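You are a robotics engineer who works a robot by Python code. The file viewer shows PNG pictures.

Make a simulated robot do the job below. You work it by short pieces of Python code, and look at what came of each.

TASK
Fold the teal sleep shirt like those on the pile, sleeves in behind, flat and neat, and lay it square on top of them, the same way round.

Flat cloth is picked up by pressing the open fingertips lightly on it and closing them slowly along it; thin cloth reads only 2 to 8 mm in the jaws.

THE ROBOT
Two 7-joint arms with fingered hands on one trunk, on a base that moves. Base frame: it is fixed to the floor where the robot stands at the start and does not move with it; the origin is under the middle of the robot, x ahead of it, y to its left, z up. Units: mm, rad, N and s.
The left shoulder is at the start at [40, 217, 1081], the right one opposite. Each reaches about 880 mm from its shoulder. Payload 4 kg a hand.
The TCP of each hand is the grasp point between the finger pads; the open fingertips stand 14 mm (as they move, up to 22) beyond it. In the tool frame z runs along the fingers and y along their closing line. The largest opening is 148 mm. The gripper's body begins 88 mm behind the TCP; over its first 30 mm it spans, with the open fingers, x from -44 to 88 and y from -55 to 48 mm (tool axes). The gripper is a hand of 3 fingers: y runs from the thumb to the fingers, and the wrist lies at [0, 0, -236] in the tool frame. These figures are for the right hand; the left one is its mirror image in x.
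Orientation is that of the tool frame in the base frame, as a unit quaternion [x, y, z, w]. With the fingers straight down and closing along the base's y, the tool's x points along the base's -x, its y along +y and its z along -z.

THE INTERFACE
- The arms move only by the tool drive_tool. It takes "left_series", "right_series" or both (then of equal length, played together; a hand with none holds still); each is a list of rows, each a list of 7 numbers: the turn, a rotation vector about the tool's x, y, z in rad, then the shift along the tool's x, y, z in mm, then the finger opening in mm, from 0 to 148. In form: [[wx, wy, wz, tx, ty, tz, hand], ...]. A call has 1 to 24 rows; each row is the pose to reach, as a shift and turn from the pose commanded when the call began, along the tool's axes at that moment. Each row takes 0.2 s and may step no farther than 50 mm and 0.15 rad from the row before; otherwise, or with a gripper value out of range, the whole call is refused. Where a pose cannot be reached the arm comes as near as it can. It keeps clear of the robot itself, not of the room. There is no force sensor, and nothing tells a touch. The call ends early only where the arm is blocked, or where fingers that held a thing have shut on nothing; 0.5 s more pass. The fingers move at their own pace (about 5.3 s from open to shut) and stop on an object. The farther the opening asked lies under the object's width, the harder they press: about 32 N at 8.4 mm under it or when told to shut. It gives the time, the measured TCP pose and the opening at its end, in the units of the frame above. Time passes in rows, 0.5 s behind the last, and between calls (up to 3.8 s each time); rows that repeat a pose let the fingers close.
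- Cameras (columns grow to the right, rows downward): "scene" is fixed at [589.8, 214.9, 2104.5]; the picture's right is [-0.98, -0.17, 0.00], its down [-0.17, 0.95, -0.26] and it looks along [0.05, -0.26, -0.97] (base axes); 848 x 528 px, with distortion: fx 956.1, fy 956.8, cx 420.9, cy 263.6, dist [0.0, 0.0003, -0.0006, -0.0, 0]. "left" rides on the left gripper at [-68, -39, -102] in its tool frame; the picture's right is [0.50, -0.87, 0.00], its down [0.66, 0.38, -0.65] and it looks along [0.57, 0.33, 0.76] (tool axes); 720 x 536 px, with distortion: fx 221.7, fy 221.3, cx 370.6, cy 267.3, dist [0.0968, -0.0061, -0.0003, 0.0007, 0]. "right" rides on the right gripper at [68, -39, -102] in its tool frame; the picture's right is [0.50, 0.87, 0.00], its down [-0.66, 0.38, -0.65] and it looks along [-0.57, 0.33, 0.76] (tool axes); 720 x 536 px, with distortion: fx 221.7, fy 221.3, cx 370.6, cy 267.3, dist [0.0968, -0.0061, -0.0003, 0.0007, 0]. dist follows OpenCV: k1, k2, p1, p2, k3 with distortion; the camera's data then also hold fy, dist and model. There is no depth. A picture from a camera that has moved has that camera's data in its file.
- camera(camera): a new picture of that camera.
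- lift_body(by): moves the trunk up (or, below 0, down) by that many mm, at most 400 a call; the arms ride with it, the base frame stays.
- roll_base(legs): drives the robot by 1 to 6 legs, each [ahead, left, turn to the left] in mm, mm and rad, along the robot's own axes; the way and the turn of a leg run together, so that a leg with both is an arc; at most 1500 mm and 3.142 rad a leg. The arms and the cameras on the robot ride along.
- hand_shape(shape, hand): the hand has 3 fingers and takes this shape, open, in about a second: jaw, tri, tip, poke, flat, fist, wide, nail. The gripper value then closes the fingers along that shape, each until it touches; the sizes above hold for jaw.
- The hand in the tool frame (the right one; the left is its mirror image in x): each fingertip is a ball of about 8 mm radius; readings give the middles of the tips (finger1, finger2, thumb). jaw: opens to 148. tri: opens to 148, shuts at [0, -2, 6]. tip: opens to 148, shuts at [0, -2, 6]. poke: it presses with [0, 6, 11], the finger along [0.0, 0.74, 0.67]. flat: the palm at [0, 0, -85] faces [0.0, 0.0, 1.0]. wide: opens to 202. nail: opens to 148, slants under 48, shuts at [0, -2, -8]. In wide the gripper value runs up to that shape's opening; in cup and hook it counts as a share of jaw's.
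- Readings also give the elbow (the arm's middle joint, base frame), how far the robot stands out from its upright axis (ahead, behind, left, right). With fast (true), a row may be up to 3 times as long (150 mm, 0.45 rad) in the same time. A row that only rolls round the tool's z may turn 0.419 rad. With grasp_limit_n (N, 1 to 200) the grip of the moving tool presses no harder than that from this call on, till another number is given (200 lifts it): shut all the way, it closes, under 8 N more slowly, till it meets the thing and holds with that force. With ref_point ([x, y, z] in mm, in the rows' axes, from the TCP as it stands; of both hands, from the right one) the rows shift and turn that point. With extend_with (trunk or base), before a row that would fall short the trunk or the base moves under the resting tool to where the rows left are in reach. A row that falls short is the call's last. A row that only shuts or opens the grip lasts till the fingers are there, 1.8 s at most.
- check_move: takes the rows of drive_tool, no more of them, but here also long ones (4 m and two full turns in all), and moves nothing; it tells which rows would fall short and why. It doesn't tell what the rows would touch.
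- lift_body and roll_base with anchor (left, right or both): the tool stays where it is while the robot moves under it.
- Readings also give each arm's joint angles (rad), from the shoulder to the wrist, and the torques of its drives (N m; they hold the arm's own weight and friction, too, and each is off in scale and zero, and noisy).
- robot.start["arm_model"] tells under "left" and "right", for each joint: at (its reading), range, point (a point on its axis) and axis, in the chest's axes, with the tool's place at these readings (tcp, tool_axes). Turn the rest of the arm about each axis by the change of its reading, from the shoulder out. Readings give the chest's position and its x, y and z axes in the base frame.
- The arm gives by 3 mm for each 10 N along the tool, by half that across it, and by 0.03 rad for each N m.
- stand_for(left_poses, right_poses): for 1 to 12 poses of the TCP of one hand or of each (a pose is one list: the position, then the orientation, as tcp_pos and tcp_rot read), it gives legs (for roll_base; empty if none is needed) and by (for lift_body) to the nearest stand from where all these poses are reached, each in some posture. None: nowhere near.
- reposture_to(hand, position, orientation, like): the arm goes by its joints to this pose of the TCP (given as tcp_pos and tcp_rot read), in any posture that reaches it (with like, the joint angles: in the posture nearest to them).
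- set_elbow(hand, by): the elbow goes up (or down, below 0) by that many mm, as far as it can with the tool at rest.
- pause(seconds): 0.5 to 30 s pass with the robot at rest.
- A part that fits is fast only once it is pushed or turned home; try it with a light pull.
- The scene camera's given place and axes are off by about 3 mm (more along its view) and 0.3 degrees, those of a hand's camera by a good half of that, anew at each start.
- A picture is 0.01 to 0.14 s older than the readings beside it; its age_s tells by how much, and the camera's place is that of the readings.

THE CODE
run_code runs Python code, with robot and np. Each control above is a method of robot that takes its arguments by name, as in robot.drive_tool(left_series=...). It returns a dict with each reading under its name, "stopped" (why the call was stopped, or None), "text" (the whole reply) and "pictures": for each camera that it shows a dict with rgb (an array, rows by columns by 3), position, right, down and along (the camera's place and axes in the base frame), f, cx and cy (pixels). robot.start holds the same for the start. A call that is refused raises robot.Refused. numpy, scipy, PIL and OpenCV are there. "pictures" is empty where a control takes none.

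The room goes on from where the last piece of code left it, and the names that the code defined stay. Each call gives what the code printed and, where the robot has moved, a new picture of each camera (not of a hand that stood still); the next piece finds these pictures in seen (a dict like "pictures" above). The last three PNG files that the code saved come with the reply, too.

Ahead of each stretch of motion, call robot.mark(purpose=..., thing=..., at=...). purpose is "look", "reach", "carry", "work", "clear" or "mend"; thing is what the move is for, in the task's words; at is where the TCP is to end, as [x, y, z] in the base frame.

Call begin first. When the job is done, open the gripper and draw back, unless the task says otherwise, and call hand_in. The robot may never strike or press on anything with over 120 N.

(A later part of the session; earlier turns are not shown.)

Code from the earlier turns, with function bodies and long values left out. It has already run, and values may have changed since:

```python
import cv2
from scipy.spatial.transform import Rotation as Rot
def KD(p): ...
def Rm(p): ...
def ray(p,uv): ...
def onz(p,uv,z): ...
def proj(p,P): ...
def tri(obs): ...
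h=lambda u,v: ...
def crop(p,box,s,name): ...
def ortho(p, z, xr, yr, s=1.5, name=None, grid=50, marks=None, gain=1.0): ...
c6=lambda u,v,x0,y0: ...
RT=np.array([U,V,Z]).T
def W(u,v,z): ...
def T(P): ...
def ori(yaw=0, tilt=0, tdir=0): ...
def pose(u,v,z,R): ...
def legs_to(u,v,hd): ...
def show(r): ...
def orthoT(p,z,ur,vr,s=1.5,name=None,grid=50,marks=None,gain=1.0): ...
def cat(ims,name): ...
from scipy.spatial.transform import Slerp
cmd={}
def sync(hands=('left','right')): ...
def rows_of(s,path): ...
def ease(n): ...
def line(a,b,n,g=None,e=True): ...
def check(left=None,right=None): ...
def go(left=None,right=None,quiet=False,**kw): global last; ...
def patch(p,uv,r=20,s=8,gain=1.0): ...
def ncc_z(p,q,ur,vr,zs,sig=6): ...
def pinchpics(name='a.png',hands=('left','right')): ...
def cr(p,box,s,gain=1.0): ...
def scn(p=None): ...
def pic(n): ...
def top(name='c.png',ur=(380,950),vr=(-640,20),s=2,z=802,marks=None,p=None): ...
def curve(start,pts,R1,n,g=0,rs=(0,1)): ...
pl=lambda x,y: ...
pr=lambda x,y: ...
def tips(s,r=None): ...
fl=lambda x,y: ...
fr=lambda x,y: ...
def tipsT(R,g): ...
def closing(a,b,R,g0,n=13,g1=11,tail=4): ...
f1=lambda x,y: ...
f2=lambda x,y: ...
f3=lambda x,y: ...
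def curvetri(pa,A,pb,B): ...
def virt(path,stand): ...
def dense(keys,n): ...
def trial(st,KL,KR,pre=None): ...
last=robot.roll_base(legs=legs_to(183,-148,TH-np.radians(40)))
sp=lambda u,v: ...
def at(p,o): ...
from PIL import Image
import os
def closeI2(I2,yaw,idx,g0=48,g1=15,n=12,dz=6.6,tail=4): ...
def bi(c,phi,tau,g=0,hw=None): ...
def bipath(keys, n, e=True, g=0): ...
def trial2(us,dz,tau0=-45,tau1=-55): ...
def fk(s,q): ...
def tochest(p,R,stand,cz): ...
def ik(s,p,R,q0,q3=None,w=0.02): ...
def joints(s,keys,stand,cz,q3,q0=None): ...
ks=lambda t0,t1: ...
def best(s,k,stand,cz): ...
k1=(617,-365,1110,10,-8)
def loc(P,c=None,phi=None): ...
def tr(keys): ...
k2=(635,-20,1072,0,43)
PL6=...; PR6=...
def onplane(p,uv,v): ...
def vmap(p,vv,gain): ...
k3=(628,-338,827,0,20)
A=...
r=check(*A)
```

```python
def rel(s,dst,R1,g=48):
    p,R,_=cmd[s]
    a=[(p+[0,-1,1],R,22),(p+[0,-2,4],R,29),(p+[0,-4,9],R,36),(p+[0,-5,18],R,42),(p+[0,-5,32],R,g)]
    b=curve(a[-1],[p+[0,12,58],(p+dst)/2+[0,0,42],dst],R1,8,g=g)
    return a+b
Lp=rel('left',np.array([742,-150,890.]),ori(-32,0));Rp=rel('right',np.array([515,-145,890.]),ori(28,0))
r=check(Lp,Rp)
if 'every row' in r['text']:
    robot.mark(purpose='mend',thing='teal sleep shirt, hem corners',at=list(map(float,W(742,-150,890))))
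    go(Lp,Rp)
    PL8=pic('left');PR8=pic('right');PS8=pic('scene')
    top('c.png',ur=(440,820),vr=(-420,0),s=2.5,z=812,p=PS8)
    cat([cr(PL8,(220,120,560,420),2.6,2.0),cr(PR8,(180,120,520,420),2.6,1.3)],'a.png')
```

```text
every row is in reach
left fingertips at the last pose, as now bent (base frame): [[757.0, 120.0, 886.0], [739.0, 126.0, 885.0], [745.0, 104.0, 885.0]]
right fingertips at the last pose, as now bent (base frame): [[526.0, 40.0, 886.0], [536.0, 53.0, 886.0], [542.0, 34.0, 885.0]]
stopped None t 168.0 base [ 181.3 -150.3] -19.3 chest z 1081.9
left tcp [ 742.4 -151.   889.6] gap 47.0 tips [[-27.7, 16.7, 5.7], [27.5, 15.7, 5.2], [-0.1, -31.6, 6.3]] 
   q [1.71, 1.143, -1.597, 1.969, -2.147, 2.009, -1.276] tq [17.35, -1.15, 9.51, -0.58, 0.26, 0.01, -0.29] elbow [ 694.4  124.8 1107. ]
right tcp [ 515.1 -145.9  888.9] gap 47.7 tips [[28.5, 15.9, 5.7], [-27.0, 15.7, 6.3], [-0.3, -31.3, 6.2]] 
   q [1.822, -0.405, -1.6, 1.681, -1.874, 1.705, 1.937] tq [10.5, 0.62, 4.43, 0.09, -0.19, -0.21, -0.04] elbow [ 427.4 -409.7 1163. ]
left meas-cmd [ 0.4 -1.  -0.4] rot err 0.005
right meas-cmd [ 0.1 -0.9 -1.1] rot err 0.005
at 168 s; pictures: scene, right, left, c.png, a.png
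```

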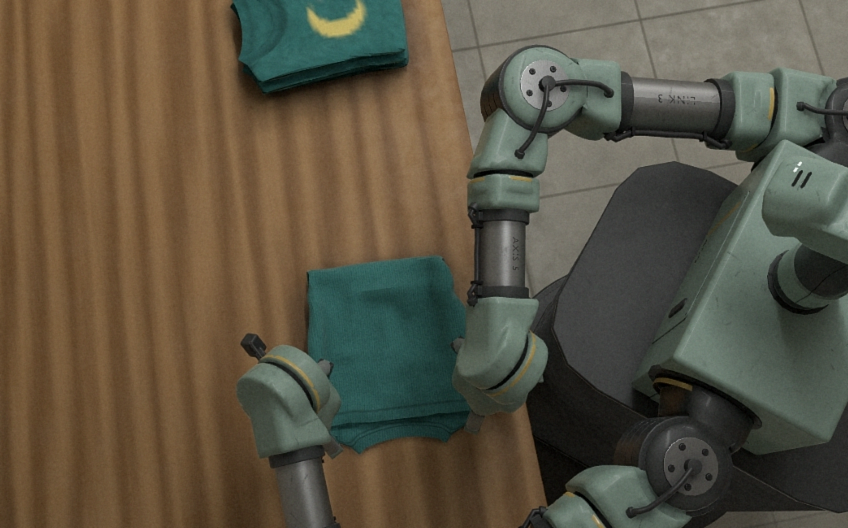

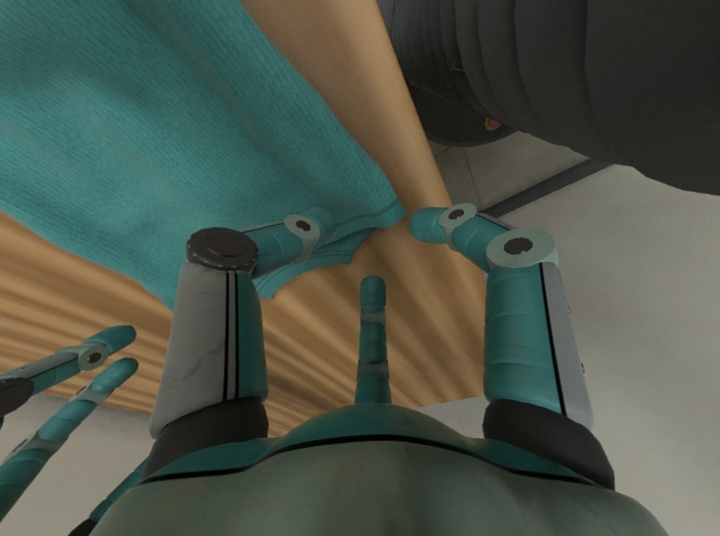

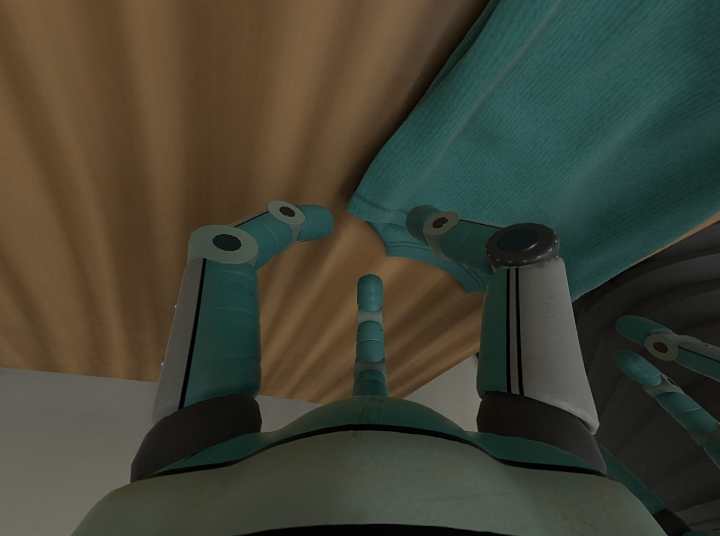

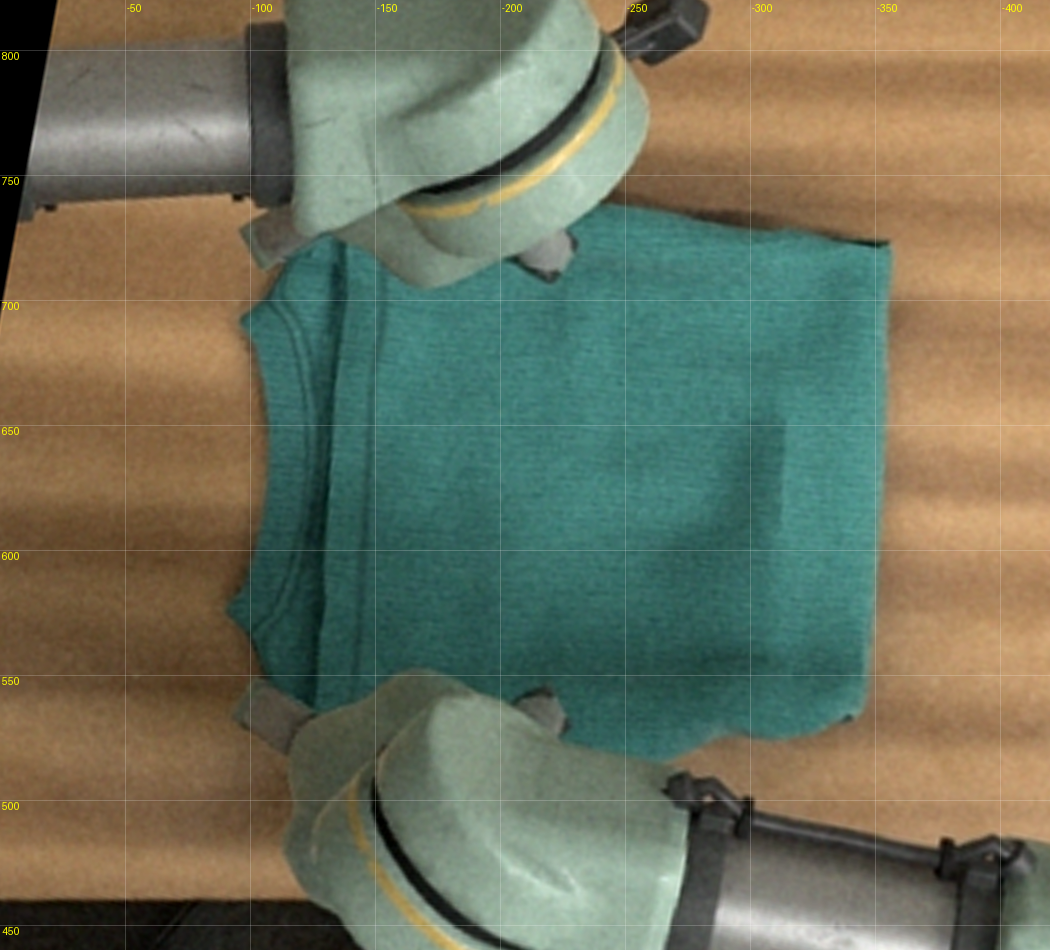

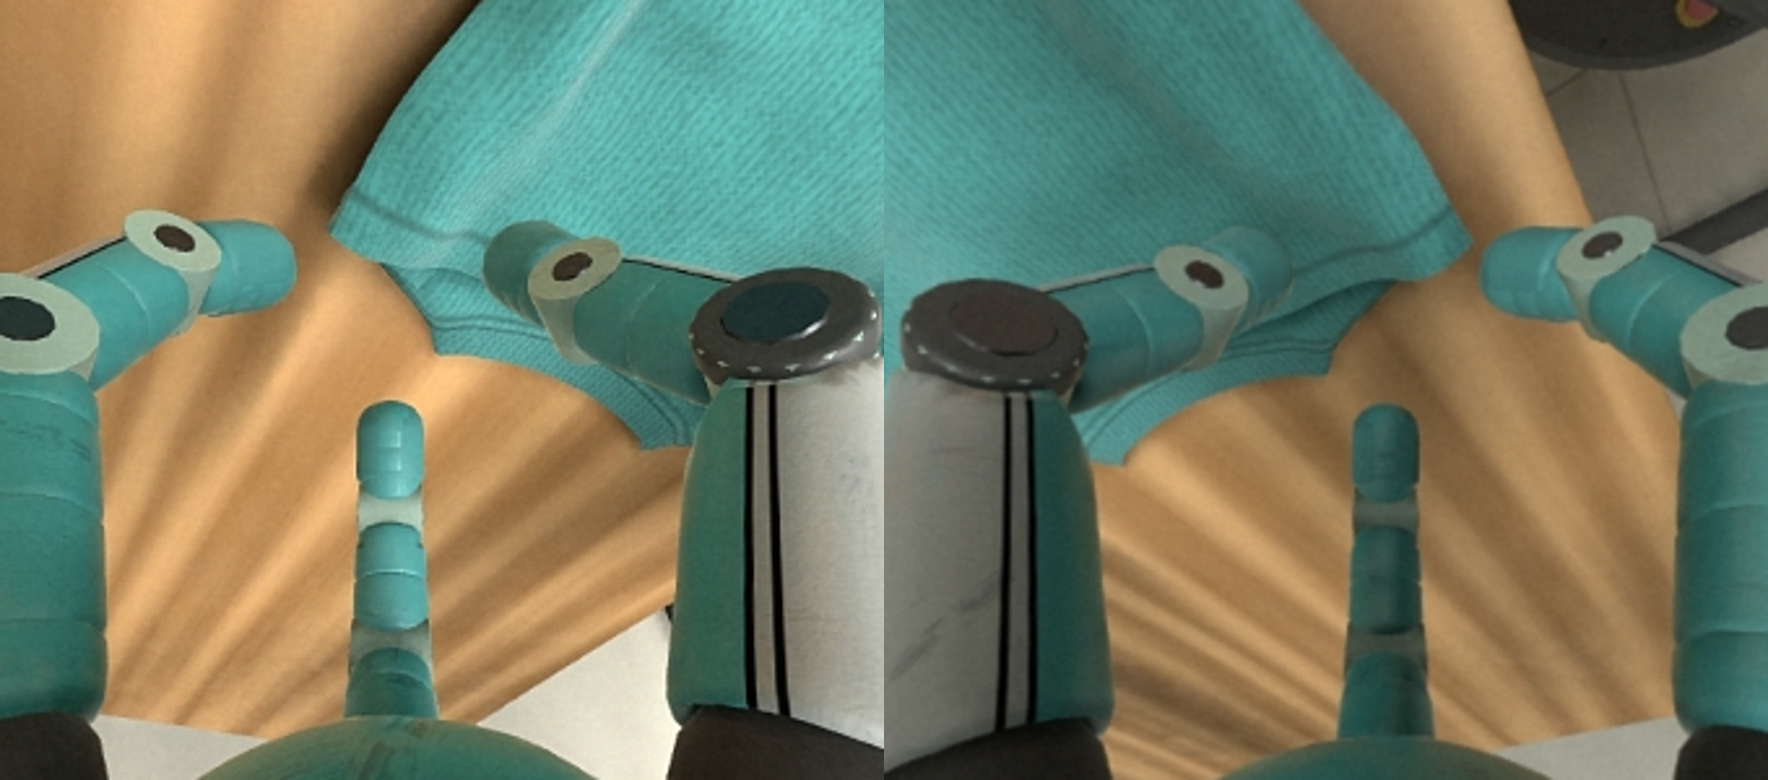

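```python
orthoT(PL8,818,(470,790),(-230,-70),3.5,'l.png',grid=20,gain=1.9);orthoT(PR8,818,(470,790),(-230,-70),3.5,'r.png',grid=20,gain=1.3);orthoT(scn(PS8),818,(470,790),(-230,-70),3.5,'t.png',grid=20,gain=1.6)
cat([Image.open(n) for n in('l.png','r.png','t.png')],'b.png')
for n in('l.png','r.png','t.png'):os.remove(n)
print(T(PL8['position']),T(PR8['position']))
```

```text
[ 779.7 -219.5  991.5] [ 473.3 -212.4  991.6]
at 168 s; pictures: b.png
```

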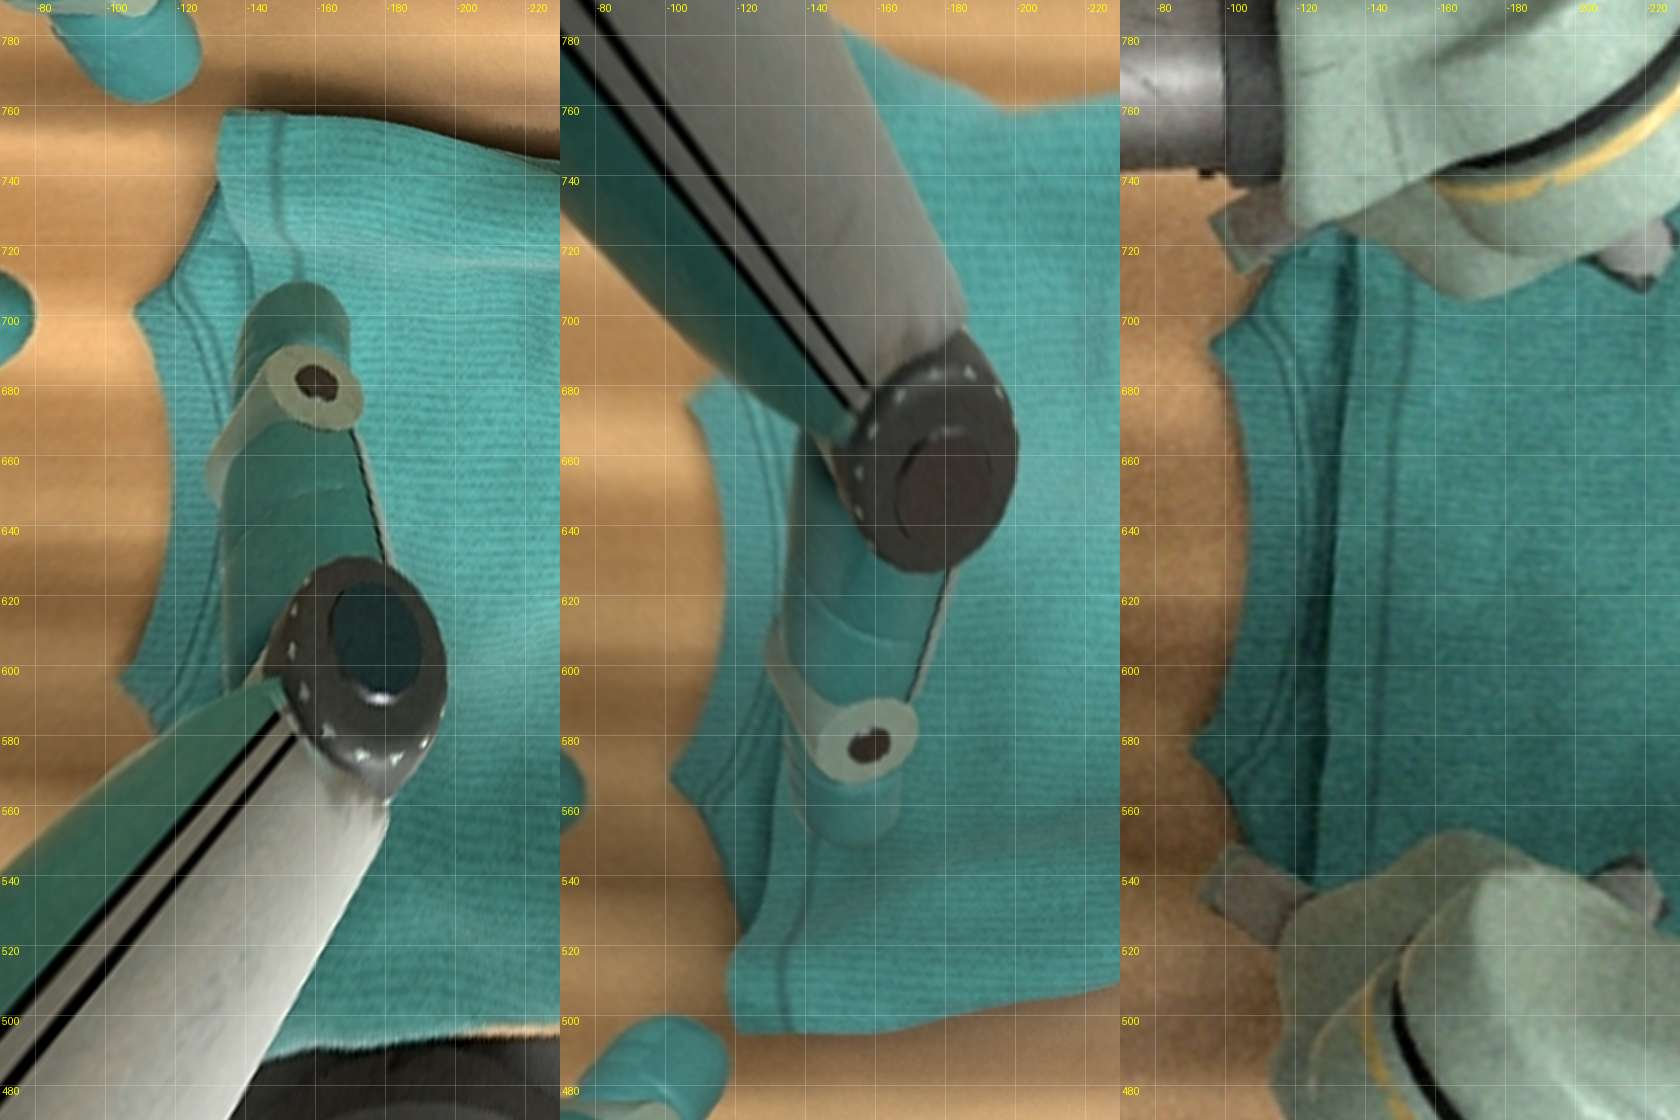

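```python
RLh=ori(-30,0);RRh=ori(22,0)
# left: O at 0 deg (outward), right: O at 172 deg
sL=np.array([716+19.5,-164,825.]);sR=np.array([541-19.5,-149,823.5])
print((sL+tipsT(RLh,62)).round(1),(sR+tipsT(RRh,62)).round(1))
RLh1=ori(-30,10,0);RRh1=ori(22,10,172)
eL=np.array([729,-164,827.]);eR=np.array([527.5,-149,825.])
print((eL+tipsT(RLh1,14)).round(1),(eR+tipsT(RRh1,14)).round(1))
def flip(t,side):
    # t 0..1 along the opening arc
    th=np.pi*t;sg=1 if side=='left' else -1
    p0=eL if sg>0 else eR
    vend=-555 if sg>0 else -545
    v=(p0[1]+vend)/2+(p0[1]-vend)/2*np.cos(th);z=p0[2]+160*np.sin(th)
    hw=np.interp(t,[0,.45,.85,1],[101,95,80,80]);uc=np.interp(t,[0,1],[628.2,616])
    yaw=(-30 if sg>0 else 22)+sg*np.interp(t,[0,.1,.9,1],[0,5,160,165])
    lean=np.interp(t,[0,.4,1],[-10,0,14])   # >0: fingers lean inward, wrists apart
    return (np.array([uc+sg*hw,v,z]),ori(yaw,lean,180 if sg>0 else 0),0)
ts=np.linspace(0,1,9)
r=check([(sL,RLh,62)]+[flip(t,'left') for t in ts],[(sR,RRh,62)]+[flip(t,'right') for t in ts])
```

```text
[[ 716.  -130.2  819. ]
 [ 774.5 -164.   819. ]
 [ 716.  -197.8  819. ]] [[ 482.9 -143.6  817.5]
 [ 545.5 -118.3  817.5]
 [ 536.1 -185.2  817.5]]
[[ 722.7 -151.   819.8]
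 [ 744.8 -164.   823.7]
 [ 722.7 -177.   819.8]] [[ 511.8 -146.8  821.7]
 [ 535.6 -137.   817.8]
 [ 532.  -162.7  817.8]]
left hand would fall short: row 9, 10 (row 9: the arm is stretched; short by 28.0 mm and 0.175 rad; no clear posture reaches the last pose from here; it does with the base 141.0 mm ahead and -141.0 to the left; with extend_with the robot looks for a place from which the rows are in reach)
right hand would fall short: row 2, 3, 8, 9, 10 (row 2: joint 2 at its end (1 is at the shoulder); short by 5.0 mm and 0.105 rad; another posture of the arm reaches the last pose; with extend_with the robot looks for a place from which the rows are in reach)
left fingertips at the last pose, as now bent (base frame): [[813.0, -282.0, 829.0], [862.0, -306.0, 820.0], [857.0, -251.0, 816.0]]
right fingertips at the last pose, as now bent (base frame): [[721.0, -311.0, 827.0], [692.0, -356.0, 816.0], [667.0, -308.0, 814.0]]
at 168 s; pictures: scene
```

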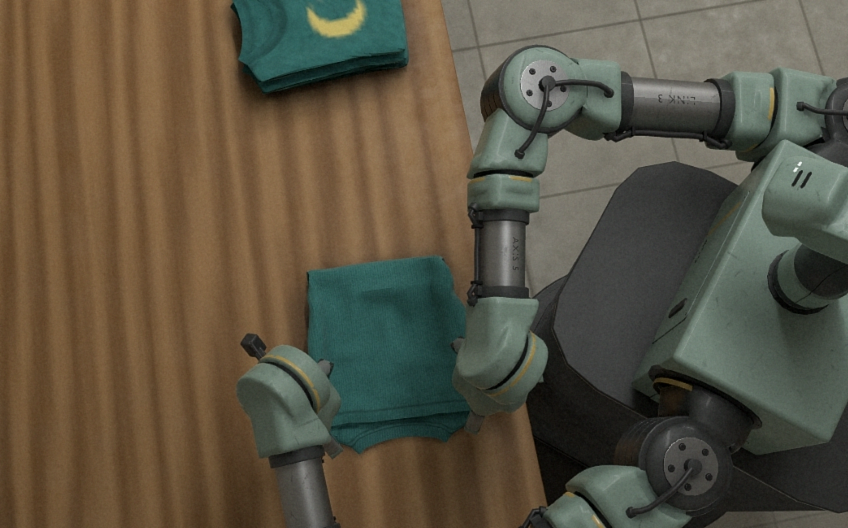

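```python
def ori2(yaw,a,b):
    # fingers lean a deg toward +u and b deg toward +v
    return ori(yaw,np.hypot(a,b),np.degrees(np.arctan2(b,a)))
def flip(t,side,Y=160,aL=0,aR=18,bL=-22,bR=-12):
    th=np.pi*t;sg=1 if side=='left' else -1
    p0=eL if sg>0 else eR
    vend=-553 if sg>0 else -545
    v=(p0[1]+vend)/2+(p0[1]-vend)/2*np.cos(th);z=p0[2]+160*np.sin(th)
    hw=np.interp(t,[0,.45,.85,1],[100.7,95,80,80]);uc=np.interp(t,[0,1],[628.2,616])
    yaw=(-30 if sg>0 else 22)+sg*Y*np.interp(t,[0,.1,.9,1],[0,.03,.97,1])
    a=np.interp(t,[0,.4,1],[8,0,aL] if sg>0 else [-4,5,aR]);b=np.interp(t,[0,.3,1],[0,0,bL] if sg>0 else [8,8,bR])
    return (np.array([uc+sg*hw,v,z]),ori2(yaw,a,b),0)
for kw in (dict(),dict(Y=140),dict(aR=10,bR=0),dict(aR=22,bR=-22)):
    res=robot.check_move(left_series=rows_of('left',[flip(t,'left',**kw) for t in ts]),right_series=rows_of('right',[flip(t,'right',**kw) for t in ts]))
    print('==',kw,'\n'.join(x[:260] for x in res['text'].split('\n') if 'fingertips' not in x))
```

```text
== {} right hand would fall short: row 7, 8, 9 (row 7: joint 5, 7 at its end (1 is at the shoulder); short by 15.0 mm and 0.087 rad; another posture of the arm reaches the last pose; with extend_with the robot looks for a place from which the rows are in reach)
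== {'Y': 140} right hand would fall short: row 8, 9 (row 8: joint 5, 7 at its end (1 is at the shoulder); short by 33.0 mm and 0.192 rad; another posture of the arm reaches the last pose; with extend_with the robot looks for a place from which the rows are in reach)
== {'aR': 10, 'bR': 0} right hand would fall short: row 8, 9 (row 8: joint 5, 7 at its end (1 is at the shoulder); short by 55.0 mm and 0.349 rad; another posture of the arm reaches the last pose; with extend_with the robot looks for a place from which the rows are in reach)
== {'aR': 22, 'bR': -22} right hand would fall short: row 7, 8, 9 (row 7: joint 5, 7 at its end (1 is at the shoulder); short by 33.0 mm and 0.192 rad; another posture of the arm reaches the last pose; with extend_with the robot looks for a place from which the rows are in reach)
at 168 s; pictures: scene
```

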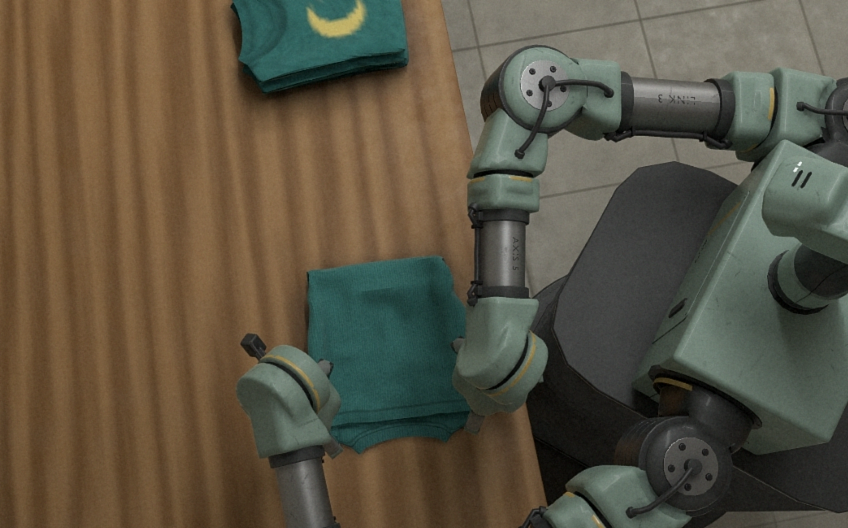

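```python
print(last["left joints allow a turn about the tool's z of"],last["right joints allow a turn about the tool's z of"])
def jpath(s,path,stand=(181.3,-150.3,-39.6),cz=1081,q3=None):
    q=np.array(last[s+'_joint angles']);q3=q[2] if q3 is None else q3
    for P in path:
        p,R=tochest(P[0],P[1],stand,cz);q,e=ik(s,p,R,q,q3);print(np.round(P[0]),np.array2string(q,precision=2,floatmode='fixed'),round(e,3))
np.set_printoptions(precision=2,suppress=True)
jpath('right',[flip(t,'right') for t in ts]);jpath('left',[flip(t,'left') for t in ts])
np.set_printoptions(precision=1,suppress=True)
```

```text
[1.745, -4.712] [1.047, -4.887]
[ 528. -149.  825.] [ 1.51 -0.34 -1.60  1.61 -2.06  1.75  1.90] 0.0
[ 528. -164.  886.] [ 1.75 -0.29 -1.60  1.68 -1.82  1.61  2.13] 0.0
[ 528. -207.  938.] [ 1.91 -0.16 -1.60  1.75 -1.67  1.54  2.50] 0.0
[ 528. -271.  973.] [ 1.98 -0.01 -1.60  1.80 -1.66  1.58  2.80] 0.0
[ 529. -347.  985.] [ 1.98  0.14 -1.60  1.84 -1.76  1.67  3.07] 0.0
[ 532. -423.  973.] [ 1.91  0.28 -1.60  1.86 -1.92  1.74  3.34] 0.0
[ 535. -487.  938.] [ 1.80  0.40 -1.60  1.88 -2.11  1.77  3.65] 0.0
[ 538. -530.  886.] [ 1.66  0.47 -1.60  1.90 -2.32  1.76  4.03] 0.0
[ 536. -545.  825.] [ 1.49  0.49 -1.60  1.95 -2.57  1.75  4.23] 0.0
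[ 729. -164.  827.] [ 1.53  1.11 -1.60  2.11 -2.35  1.87 -0.99] 0.0
[ 726. -179.  888.] [ 1.69  1.07 -1.60  2.05 -2.23  1.99 -0.91] 0.0
[ 723. -221.  940.] [ 1.81  0.93 -1.60  1.91 -2.14  2.08 -0.55] 0.0
[ 720. -284.  975.] [ 1.86  0.77 -1.60  1.72 -2.04  2.06 -0.15] 0.0
[ 715. -358.  987.] [ 1.86  0.61 -1.60  1.55 -1.98  1.97  0.30] 0.0
[ 709. -433.  975.] [ 1.82  0.45 -1.60  1.38 -1.95  1.84  0.75] 0.0
[ 703. -496.  940.] [ 1.74  0.33 -1.60  1.23 -1.95  1.68  1.21] 0.0
[ 698. -538.  888.] [ 1.63  0.26 -1.60  1.15 -1.95  1.51  1.68] 0.0
[ 696. -553.  827.] [ 1.51  0.26 -1.60  1.16 -1.99  1.33  1.92] 0.0
at 168 s; pictures: none, as the robot has not moved
```

```python
def flip(t,side,Y=160,aL=0,aR=18,bL=-22,bR=-14):
    th=np.pi*t;sg=1 if side=='left' else -1
    p0=eL if sg>0 else eR
    vend=-553 if sg>0 else -545
    v=(p0[1]+vend)/2+(p0[1]-vend)/2*np.cos(th);z=p0[2]+160*np.sin(th)
    hw=np.interp(t,[0,.45,.85,1],[100.7,95,80,80]);uc=np.interp(t,[0,1],[628.2,616])
    yaw=(-30 if sg>0 else 142)+sg*Y*np.interp(t,[0,.1,.9,1],[0,.03,.97,1])
    a=np.interp(t,[0,.4,1],[8,0,aL] if sg>0 else [-5,5,aR]);b=np.interp(t,[0,.3,1],[0,0,bL] if sg>0 else [5,5,bR])
    return (np.array([uc+sg*hw,v,z]),ori2(yaw,a,b),0)
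RRh=ori2(142,0,4)
mid=(np.array([520,-147,880.]),ori2(85,0,3),55)
res=robot.check_move(left_series=rows_of('left',[(sL+[0,0,40],RLh,62),(sL,RLh,62)]+[flip(t,'left') for t in ts]),right_series=rows_of('right',[mid,(sR,RRh,62)]+[flip(t,'right') for t in ts]))
print(res['text'])
print((sR+tipsT(RRh,62)).round(1),(eR+tipsT(flip(0,'right')[1],14)).round(1),(eL+tipsT(flip(0,'left')[1],14)).round(1))
```

```text
every row is in reach
left fingertips at the last pose, as now bent (base frame): [[813.0, -280.0, 818.0], [861.0, -305.0, 834.0], [862.0, -253.0, 814.0]]
right fingertips at the last pose, as now bent (base frame): [[668.0, -312.0, 807.0], [719.0, -309.0, 827.0], [695.0, -358.0, 823.0]]
[[ 536.1 -184.7  815. ]
 [ 482.9 -143.2  817.9]
 [ 545.5 -117.9  819.7]] [[ 532.5 -162.3  817.3]
 [ 512.2 -146.5  820.5]
 [ 536.2 -136.7  819.3]] [[ 722.4 -151.   820. ]
 [ 744.7 -164.   823.1]
 [ 722.4 -177.   820. ]]
at 168 s; pictures: scene
```

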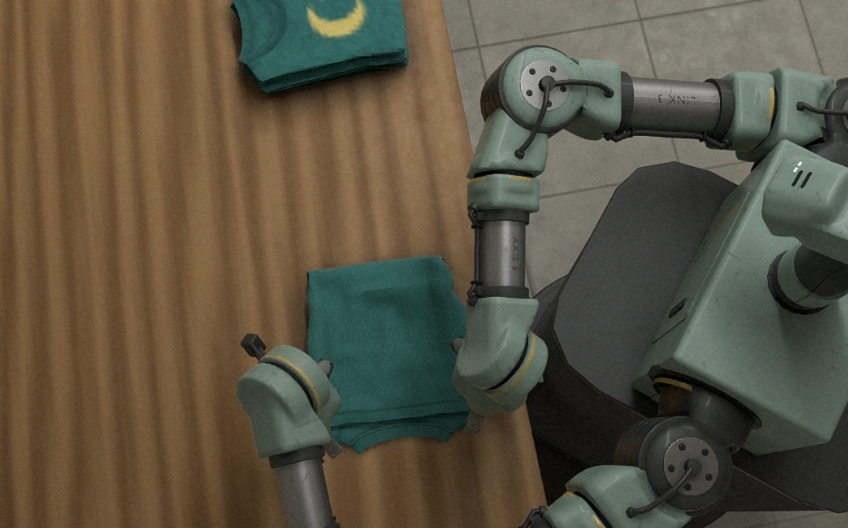

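```python
for uu,vv in((705,-198),(545,-188),(625,-190),(625,-260)):
    print((uu,vv),ncc_z(PL8,PR8,(uu-15,uu+15),(vv-15,vv+15),np.arange(804,840,1.),sig=4))
sR=np.array([521.5,-150,825.]);RRh=ori2(142,0,0)
RRh=ori2(142,0,2)
n=18
def app(s,dst,R1,g):
    p,R,g0=cmd[s];sl=Slerp([0,1],Rot.concatenate([R,R1]));out=[]
    for i in range(n):
        t=(i+1)/n;tr_=min(1,t*n/15);tz=t**2*(3-2*t);tz=np.interp(t,[0,.5,.8,.95,1],[0,.2,.6,.95,1])
        q=p+(dst-p)*[tr_,tr_,tz];out.append((q,sl(tr_),g0+(g-g0)*tr_))
    return out
Lp=app('left',sL,RLh,62);Rp=app('right',sR,RRh,62)
r=check(Lp,Rp)
if 'every row' in r['text']:
    robot.mark(purpose='mend',thing='teal sleep shirt, hem corners',at=list(map(float,W(*sL))))
    go(Lp,Rp);print(tips('left').round(1),tips('right').round(1))
    PL9=pic('left');PR9=pic('right')
    cat([cr(PL9,(250,140,490,350),3.7,2.0),cr(PR9,(250,140,490,350),3.7,1.3)],'a.png')
```

```text
(705, -198) (np.float64(824.0), np.float64(0.115))
(545, -188) (np.float64(806.0), np.float64(0.065))
(625, -190) (np.float64(807.0), np.float64(0.174))
(625, -260) (np.float64(815.0), np.float64(0.157))
every row is in reach
left fingertips at the last pose, as now bent (base frame): [[777.0, 112.0, 819.0], [722.0, 122.0, 819.0], [741.0, 70.0, 819.0]]
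right fingertips at the last pose, as now bent (base frame): [[563.0, 16.0, 817.0], [511.0, 33.0, 818.0], [551.0, 70.0, 819.0]]
stopped None t 172.4 base [ 181.3 -150.3] -19.3 chest z 1081.6
left tcp [ 735.3 -164.2  824.9] gap 59.8 tips [[-33.0, 19.1, 5.6], [32.7, 19.3, 6.5], [0.0, -38.8, 6.0]] 
   q [1.543, 1.117, -1.595, 1.986, -2.192, 1.847, -1.114] tq [17.33, 0.29, 9.2, 0.4, 0.3, 0.06, -0.26] elbow [ 699.2  114.5 1076. ]
right tcp [ 521.3 -150.5  824.4] gap 61.4 tips [[33.0, 19.4, 6.1], [-33.2, 19.5, 6.6], [0.0, -39.2, 6.5]] 
   q [1.777, -0.412, -1.782, 1.681, -1.822, 1.461, 0.017] tq [11.15, -0.08, 4.0, 0.1, -0.27, -0.29, -0.06] elbow [ 431.5 -410.2 1142. ]
left meas-cmd [-0.2 -0.2 -0.1] rot err 0.005
right meas-cmd [-0.2 -0.5 -0.6] rot err 0.007
[[ 773.4 -164.2  819.3]
 [ 716.7 -131.1  818.3]
 [ 715.9 -197.8  819. ]] [[ 535.4 -185.8  817.2]
 [ 483.1 -145.4  818.1]
 [ 545.3 -119.3  818.7]]
at 172 s; pictures: scene, right, left, a.png
```

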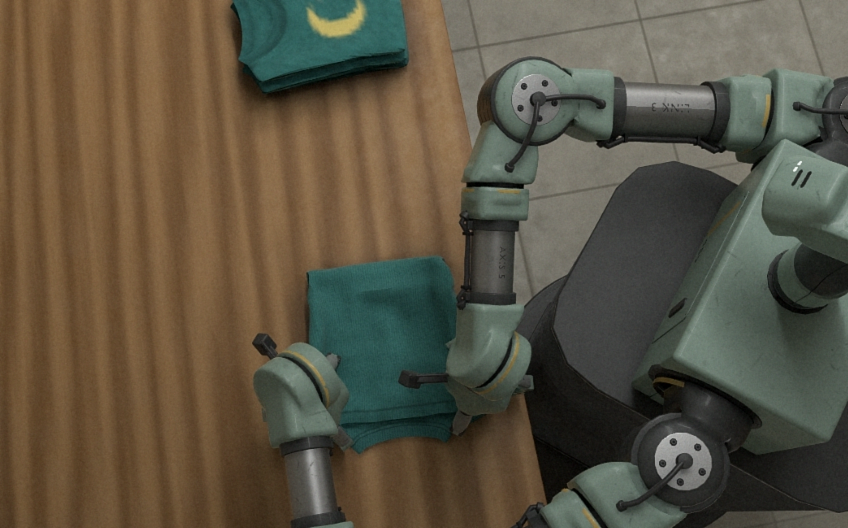

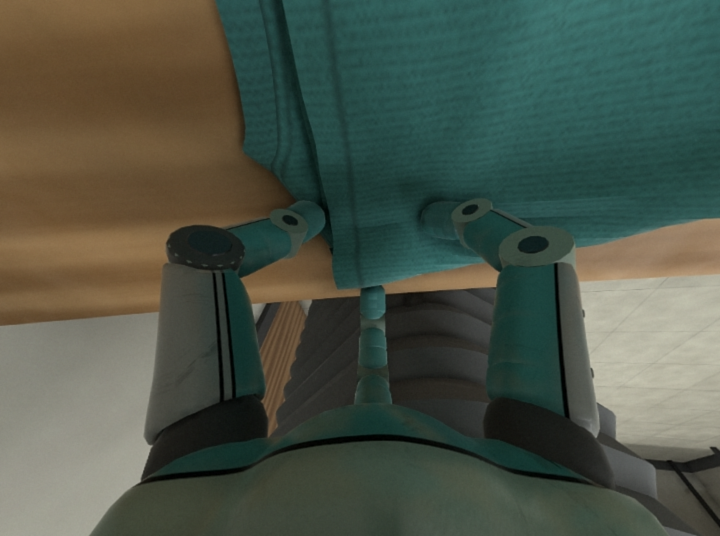

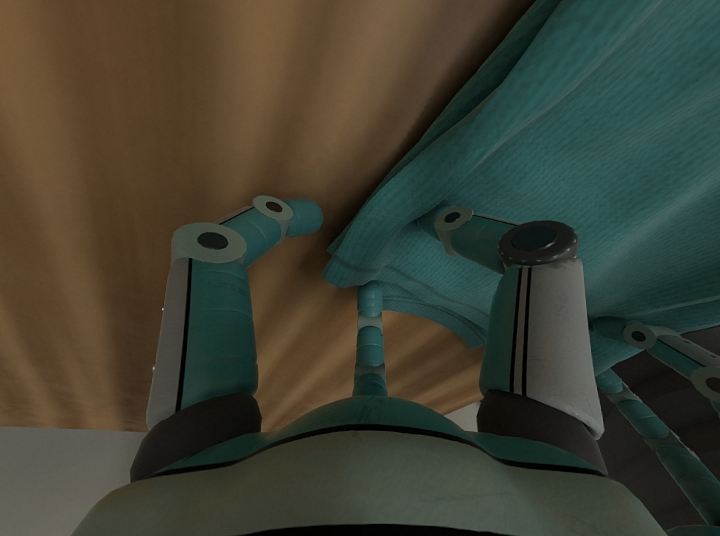

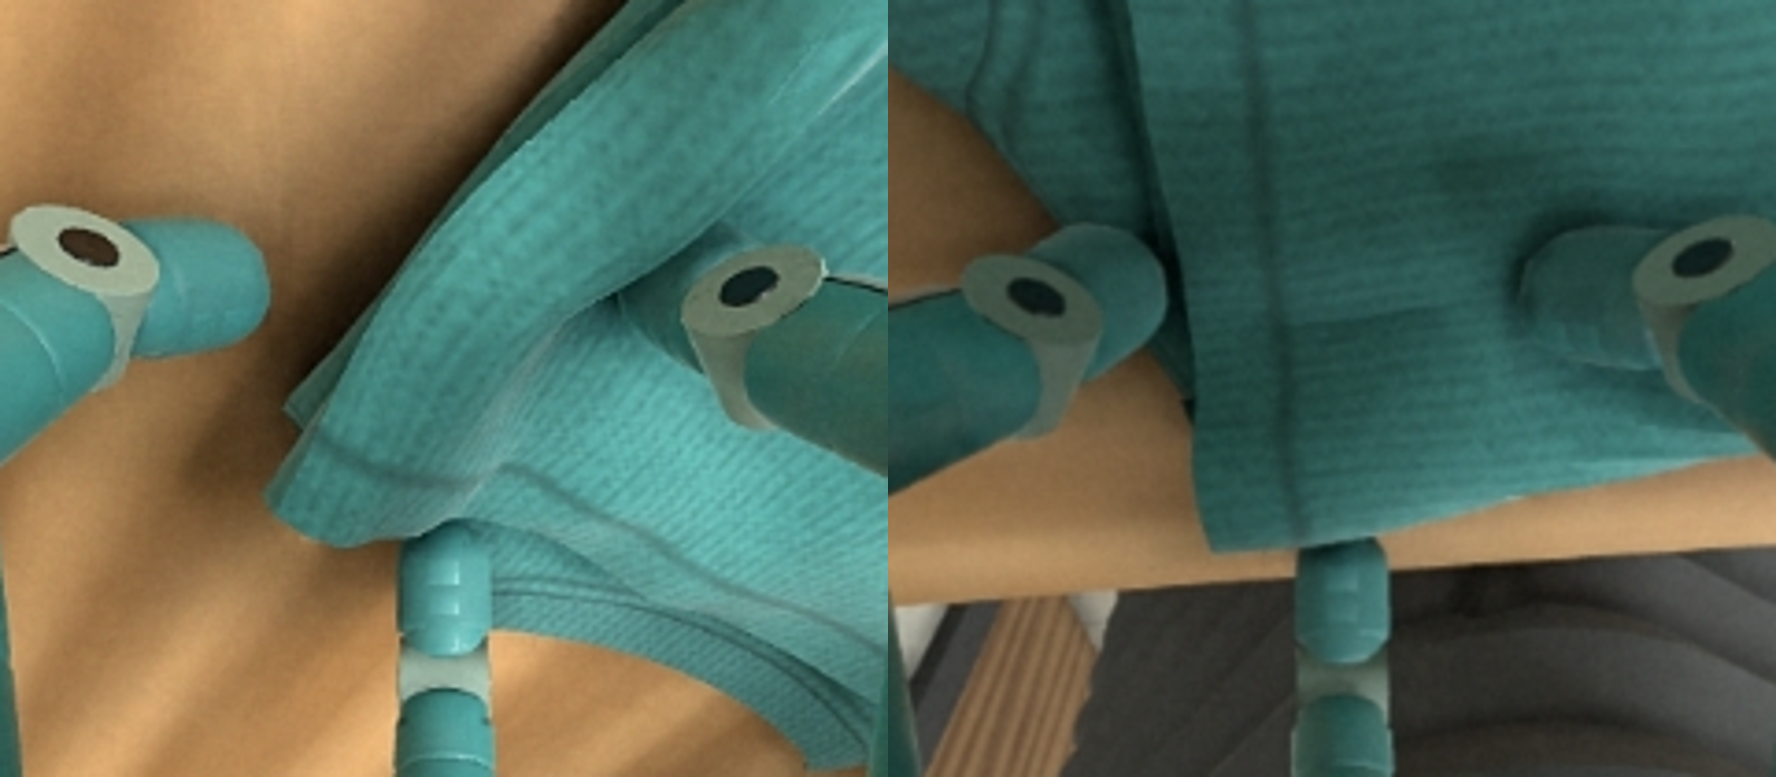

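```python
for nm,uv,vv in(('low corner',(327,249.5),-133),('nose',(321.6,273.8),-139),('top',(340.5,287.8),-139),('foot',(373,280),-138)):
    print(nm,T(onplane(PL9,uv,vv)).round(1))
for nm,uv,vv in(('R far edge',(337,289),-121),('R edge',(332,255),-123),('R edge2',(328,215),-125),('R low',(331,250),-119)):
    print(nm,T(onplane(PR9,uv,vv)).round(1))
for z in(808,815,822,830):print(z,[T(onz(PL9,uv,z)).round().tolist() for uv in((327,249.5),(365,195),(400,160),(460,92))],'| upper',[T(onz(PL9,uv,z)).round().tolist() for uv in((345,235),(385,183),(440,138),(500,80))])
print(T(PL9['position']),T(PR9['position']))
```

```text
low corner [ 754.2 -133.   796.6]
nose [ 755.1 -139.   828.9]
top [ 742.1 -139.   834.3]
foot [ 718.8 -138.   814.6]
R far edge [ 484.8 -121.   816. ]
R edge [ 511.2 -123.   809.7]
R edge2 [ 535.2 -125.   799.6]
R low [ 506.5 -119.   797.3]
808 [[756.0, -142.0, 808.0], [752.0, -186.0, 808.0], [746.0, -210.0, 808.0], [739.0, -242.0, 808.0]] | upper [[751.0, -158.0, 808.0], [746.0, -197.0, 808.0], [735.0, -226.0, 808.0], [728.0, -252.0, 808.0]]
815 [[757.0, -147.0, 815.0], [753.0, -189.0, 815.0], [747.0, -211.0, 815.0], [741.0, -241.0, 815.0]] | upper [[752.0, -162.0, 815.0], [748.0, -199.0, 815.0], [737.0, -227.0, 815.0], [731.0, -250.0, 815.0]]
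822 [[758.0, -152.0, 822.0], [755.0, -192.0, 822.0], [749.0, -213.0, 822.0], [743.0, -241.0, 822.0]] | upper [[753.0, -166.0, 822.0], [749.0, -201.0, 822.0], [740.0, -227.0, 822.0], [733.0, -249.0, 822.0]]
830 [[759.0, -158.0, 830.0], [756.0, -195.0, 830.0], [751.0, -214.0, 830.0], [745.0, -240.0, 830.0]] | upper [[755.0, -171.0, 830.0], [751.0, -203.0, 830.0], [742.0, -227.0, 830.0], [736.0, -248.0, 830.0]]
[ 774.5 -231.2  927.1] [ 598.5 -164.7  926.2]
at 172 s; pictures: none, as the robot has not moved
```

```python
eL=np.array([727,-165,830.]);eR=np.array([527.5,-151,827.])
def cl(s,dst,R1,g1=14,n=13):
    p,R,g0=cmd[s];sl=Slerp([0,1],Rot.concatenate([R,R1]));out=[]
    for i in range(n):
        t=(i+1)/n;f=min(1,t*3)
        out.append((p+(dst-p)*[t,t,f],sl(f),g0+(g1-g0)*t))
    return out+[(dst,R1,0)]*4
Lp=cl('left',eL,ori2(-30,11,0));Rp=cl('right',eR,ori2(142,-5,4))
for i in(3,6,12):print((Lp[i][0]+tipsT(*Lp[i][1:])).round().tolist(),(Rp[i][0]+tipsT(*Rp[i][1:])).round().tolist())
r=check(Lp,Rp)
if 'every row' in r['text']:
    go(Lp,Rp,grasp_limit_n=6);print(tips('left').round(1),tips('right').round(1))
    PL10=pic('left');PR10=pic('right')
    cat([cr(PL10,(250,140,490,350),3.7,2.0),cr(PR10,(250,140,490,350),3.7,1.6)],'a.png')
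```

```text
[[718.0, -137.0, 821.0], [765.0, -164.0, 829.0], [718.0, -192.0, 821.0]] [[535.0, -179.0, 818.0], [492.0, -146.0, 824.0], [542.0, -125.0, 821.0]]
[[719.0, -142.0, 822.0], [758.0, -165.0, 829.0], [719.0, -187.0, 822.0]] [[534.0, -174.0, 819.0], [498.0, -147.0, 824.0], [540.0, -130.0, 821.0]]
[[721.0, -152.0, 823.0], [743.0, -165.0, 827.0], [721.0, -178.0, 823.0]] [[533.0, -164.0, 820.0], [512.0, -149.0, 822.0], [536.0, -139.0, 821.0]]
every row is in reach
left fingertips at the last pose, as now bent (base frame): [[775.0, 111.0, 831.0], [711.0, 123.0, 820.0], [734.0, 59.0, 820.0]]
right fingertips at the last pose, as now bent (base frame): [[572.0, 12.0, 817.0], [509.0, 32.0, 824.0], [559.0, 78.0, 820.0]]
stopped None t 177.8 base [ 181.3 -150.3] -19.3 chest z 1081.6
left tcp [ 727.  -164.8  830.1] gap 14.2 tips [[-8.9, 4.6, 4.1], [9.9, 5.2, 4.4], [0.1, -11.8, 3.7]] 
   q [1.566, 1.117, -1.628, 2.176, -2.402, 1.885, -0.937] tq [17.32, -0.24, 8.88, 0.1, -0.14, -0.04, -0.25] elbow [ 698.2  114.9 1080. ]
right tcp [ 527.4 -151.5  826. ] gap 17.3 tips [[9.6, 5.1, 3.2], [-9.5, 6.3, 4.2], [0.2, -11.7, 4.4]] 
   q [1.747, -0.407, -1.777, 1.581, -1.733, 1.496, -0.119] tq [11.19, -1.07, 4.11, -0.08, -0.05, -0.17, -0.09] elbow [ 431.4 -413.3 1133. ]
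left meas-cmd [-0.   0.2  0.1] rot err 0.006
right meas-cmd [-0.1 -0.5 -1. ] rot err 0.003
[[ 737.6 -165.3  827.9]
 [ 722.  -155.3  824.6]
 [ 721.8 -174.9  825.4]] [[ 531.5 -161.2  821.8]
 [ 515.7 -150.3  822.9]
 [ 534.4 -142.1  821.6]]
at 178 s; pictures: scene, right, left, a.png
```

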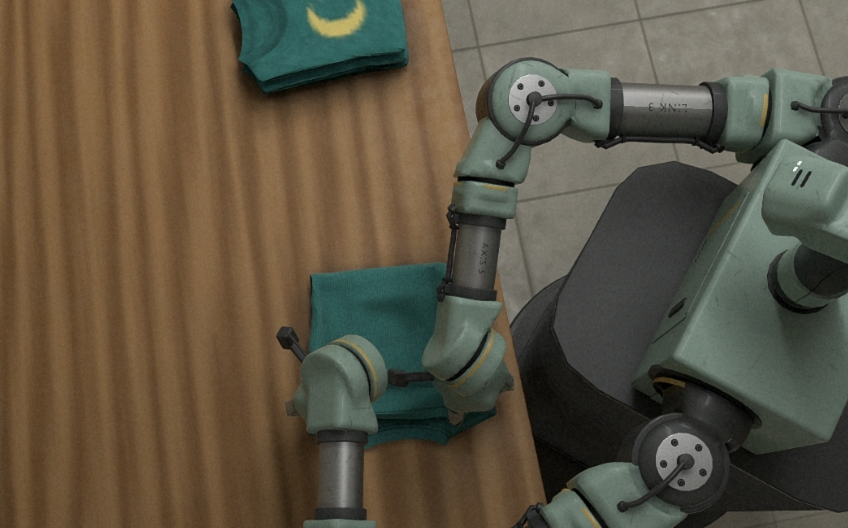

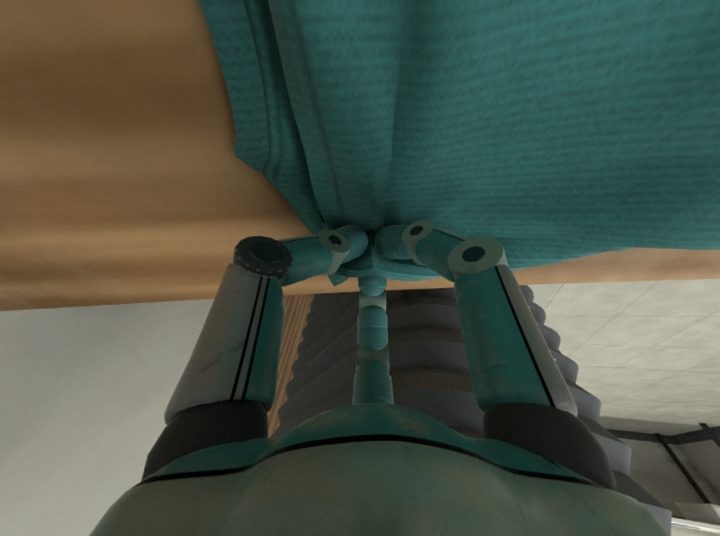

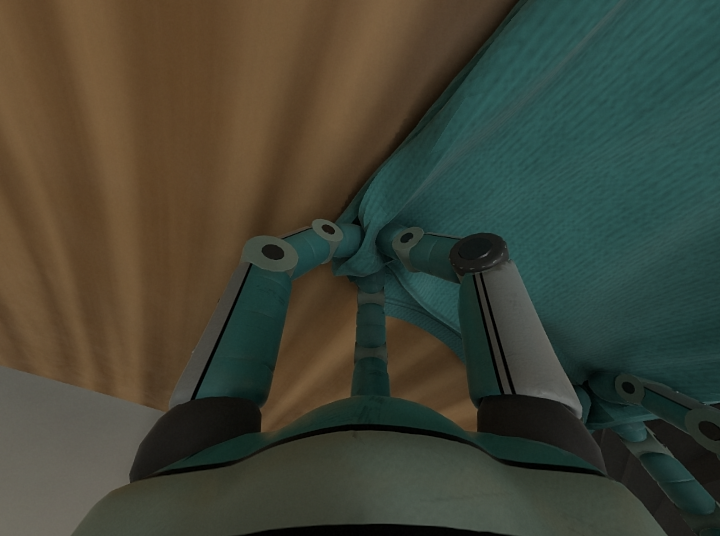

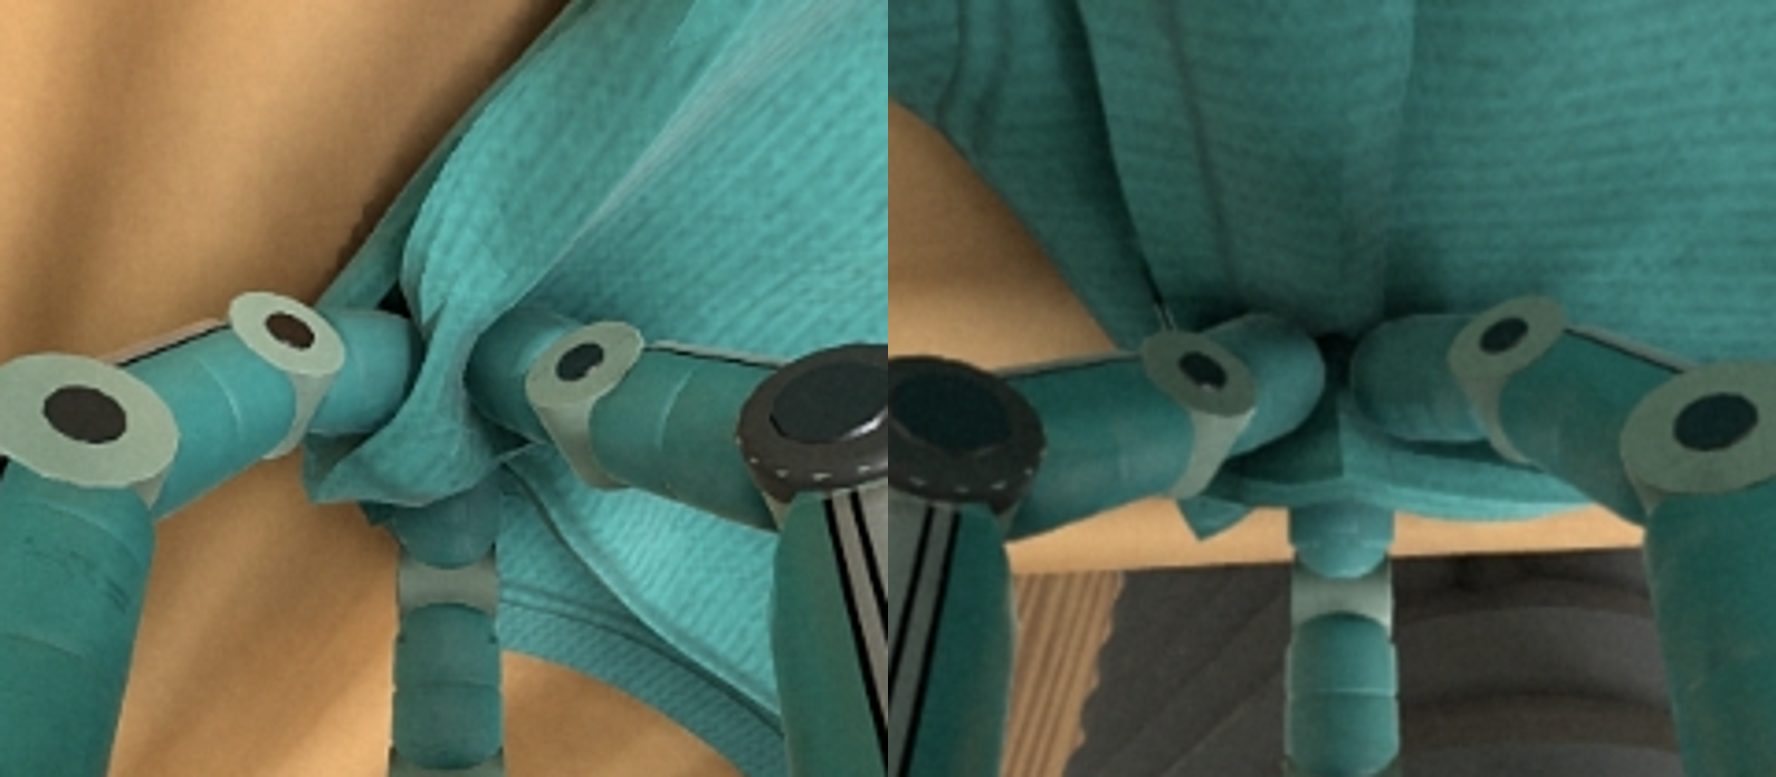

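```python
def flip(t,side,Y=160,aL=0,aR=18,bL=-22,bR=-14,hwe=80,uce=618):
    th=np.pi*t;sg=1 if side=='left' else -1
    p0=eL if sg>0 else eR
    vend=-545 if sg>0 else -535
    v=(p0[1]+vend)/2+(p0[1]-vend)/2*np.cos(th);z=p0[2]+160*np.sin(th)
    hw=np.interp(t,[0,.45,.85,1],[99.75,95,hwe,hwe]);uc=np.interp(t,[0,1],[627.25,uce])
    yaw=(-30 if sg>0 else 142)+sg*Y*np.interp(t,[0,.1,.9,1],[0,.05,.96,1])
    a=np.interp(t,[0,.4,1],[11,0,aL] if sg>0 else [-5,5,aR]);b=np.interp(t,[0,.3,1],[0,0,bL] if sg>0 else [4,5,bR])
    return (np.array([uc+sg*hw,v,z]),ori2(yaw,a,b),0)
tt=0.33*ease(9)
Lp=[flip(t,'left') for t in tt];Rp=[flip(t,'right') for t in tt]
r=check(Lp,Rp)
if 'every row' in r['text']:
    robot.mark(purpose='mend',thing='teal sleep shirt, hem half and its side flaps',at=list(map(float,W(698,-545,830))))
    go(Lp,Rp)
    PL11=pic('left');PR11=pic('right');PS11=pic('scene')
    top('c.png',ur=(440,820),vr=(-420,0),s=2.5,z=805,p=PS11)
```

```text
every row is in reach
left fingertips at the last pose, as now bent (base frame): [[769.0, 17.0, 964.0], [754.0, 5.0, 963.0], [773.0, -2.0, 964.0]]
right fingertips at the last pose, as now bent (base frame): [[580.0, -58.0, 960.0], [571.0, -40.0, 960.0], [592.0, -42.0, 961.0]]
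Traceback (most recent call last):
  File "code96", line 16, in <module>
    go(Lp,Rp)
    ~~^^^^^^^
  File "code8", line 28, in go
    last=robot.drive_tool(**kw)
Refused: row 5 steps farther than a row can; nothing moved
at 178 s; pictures: scene
```

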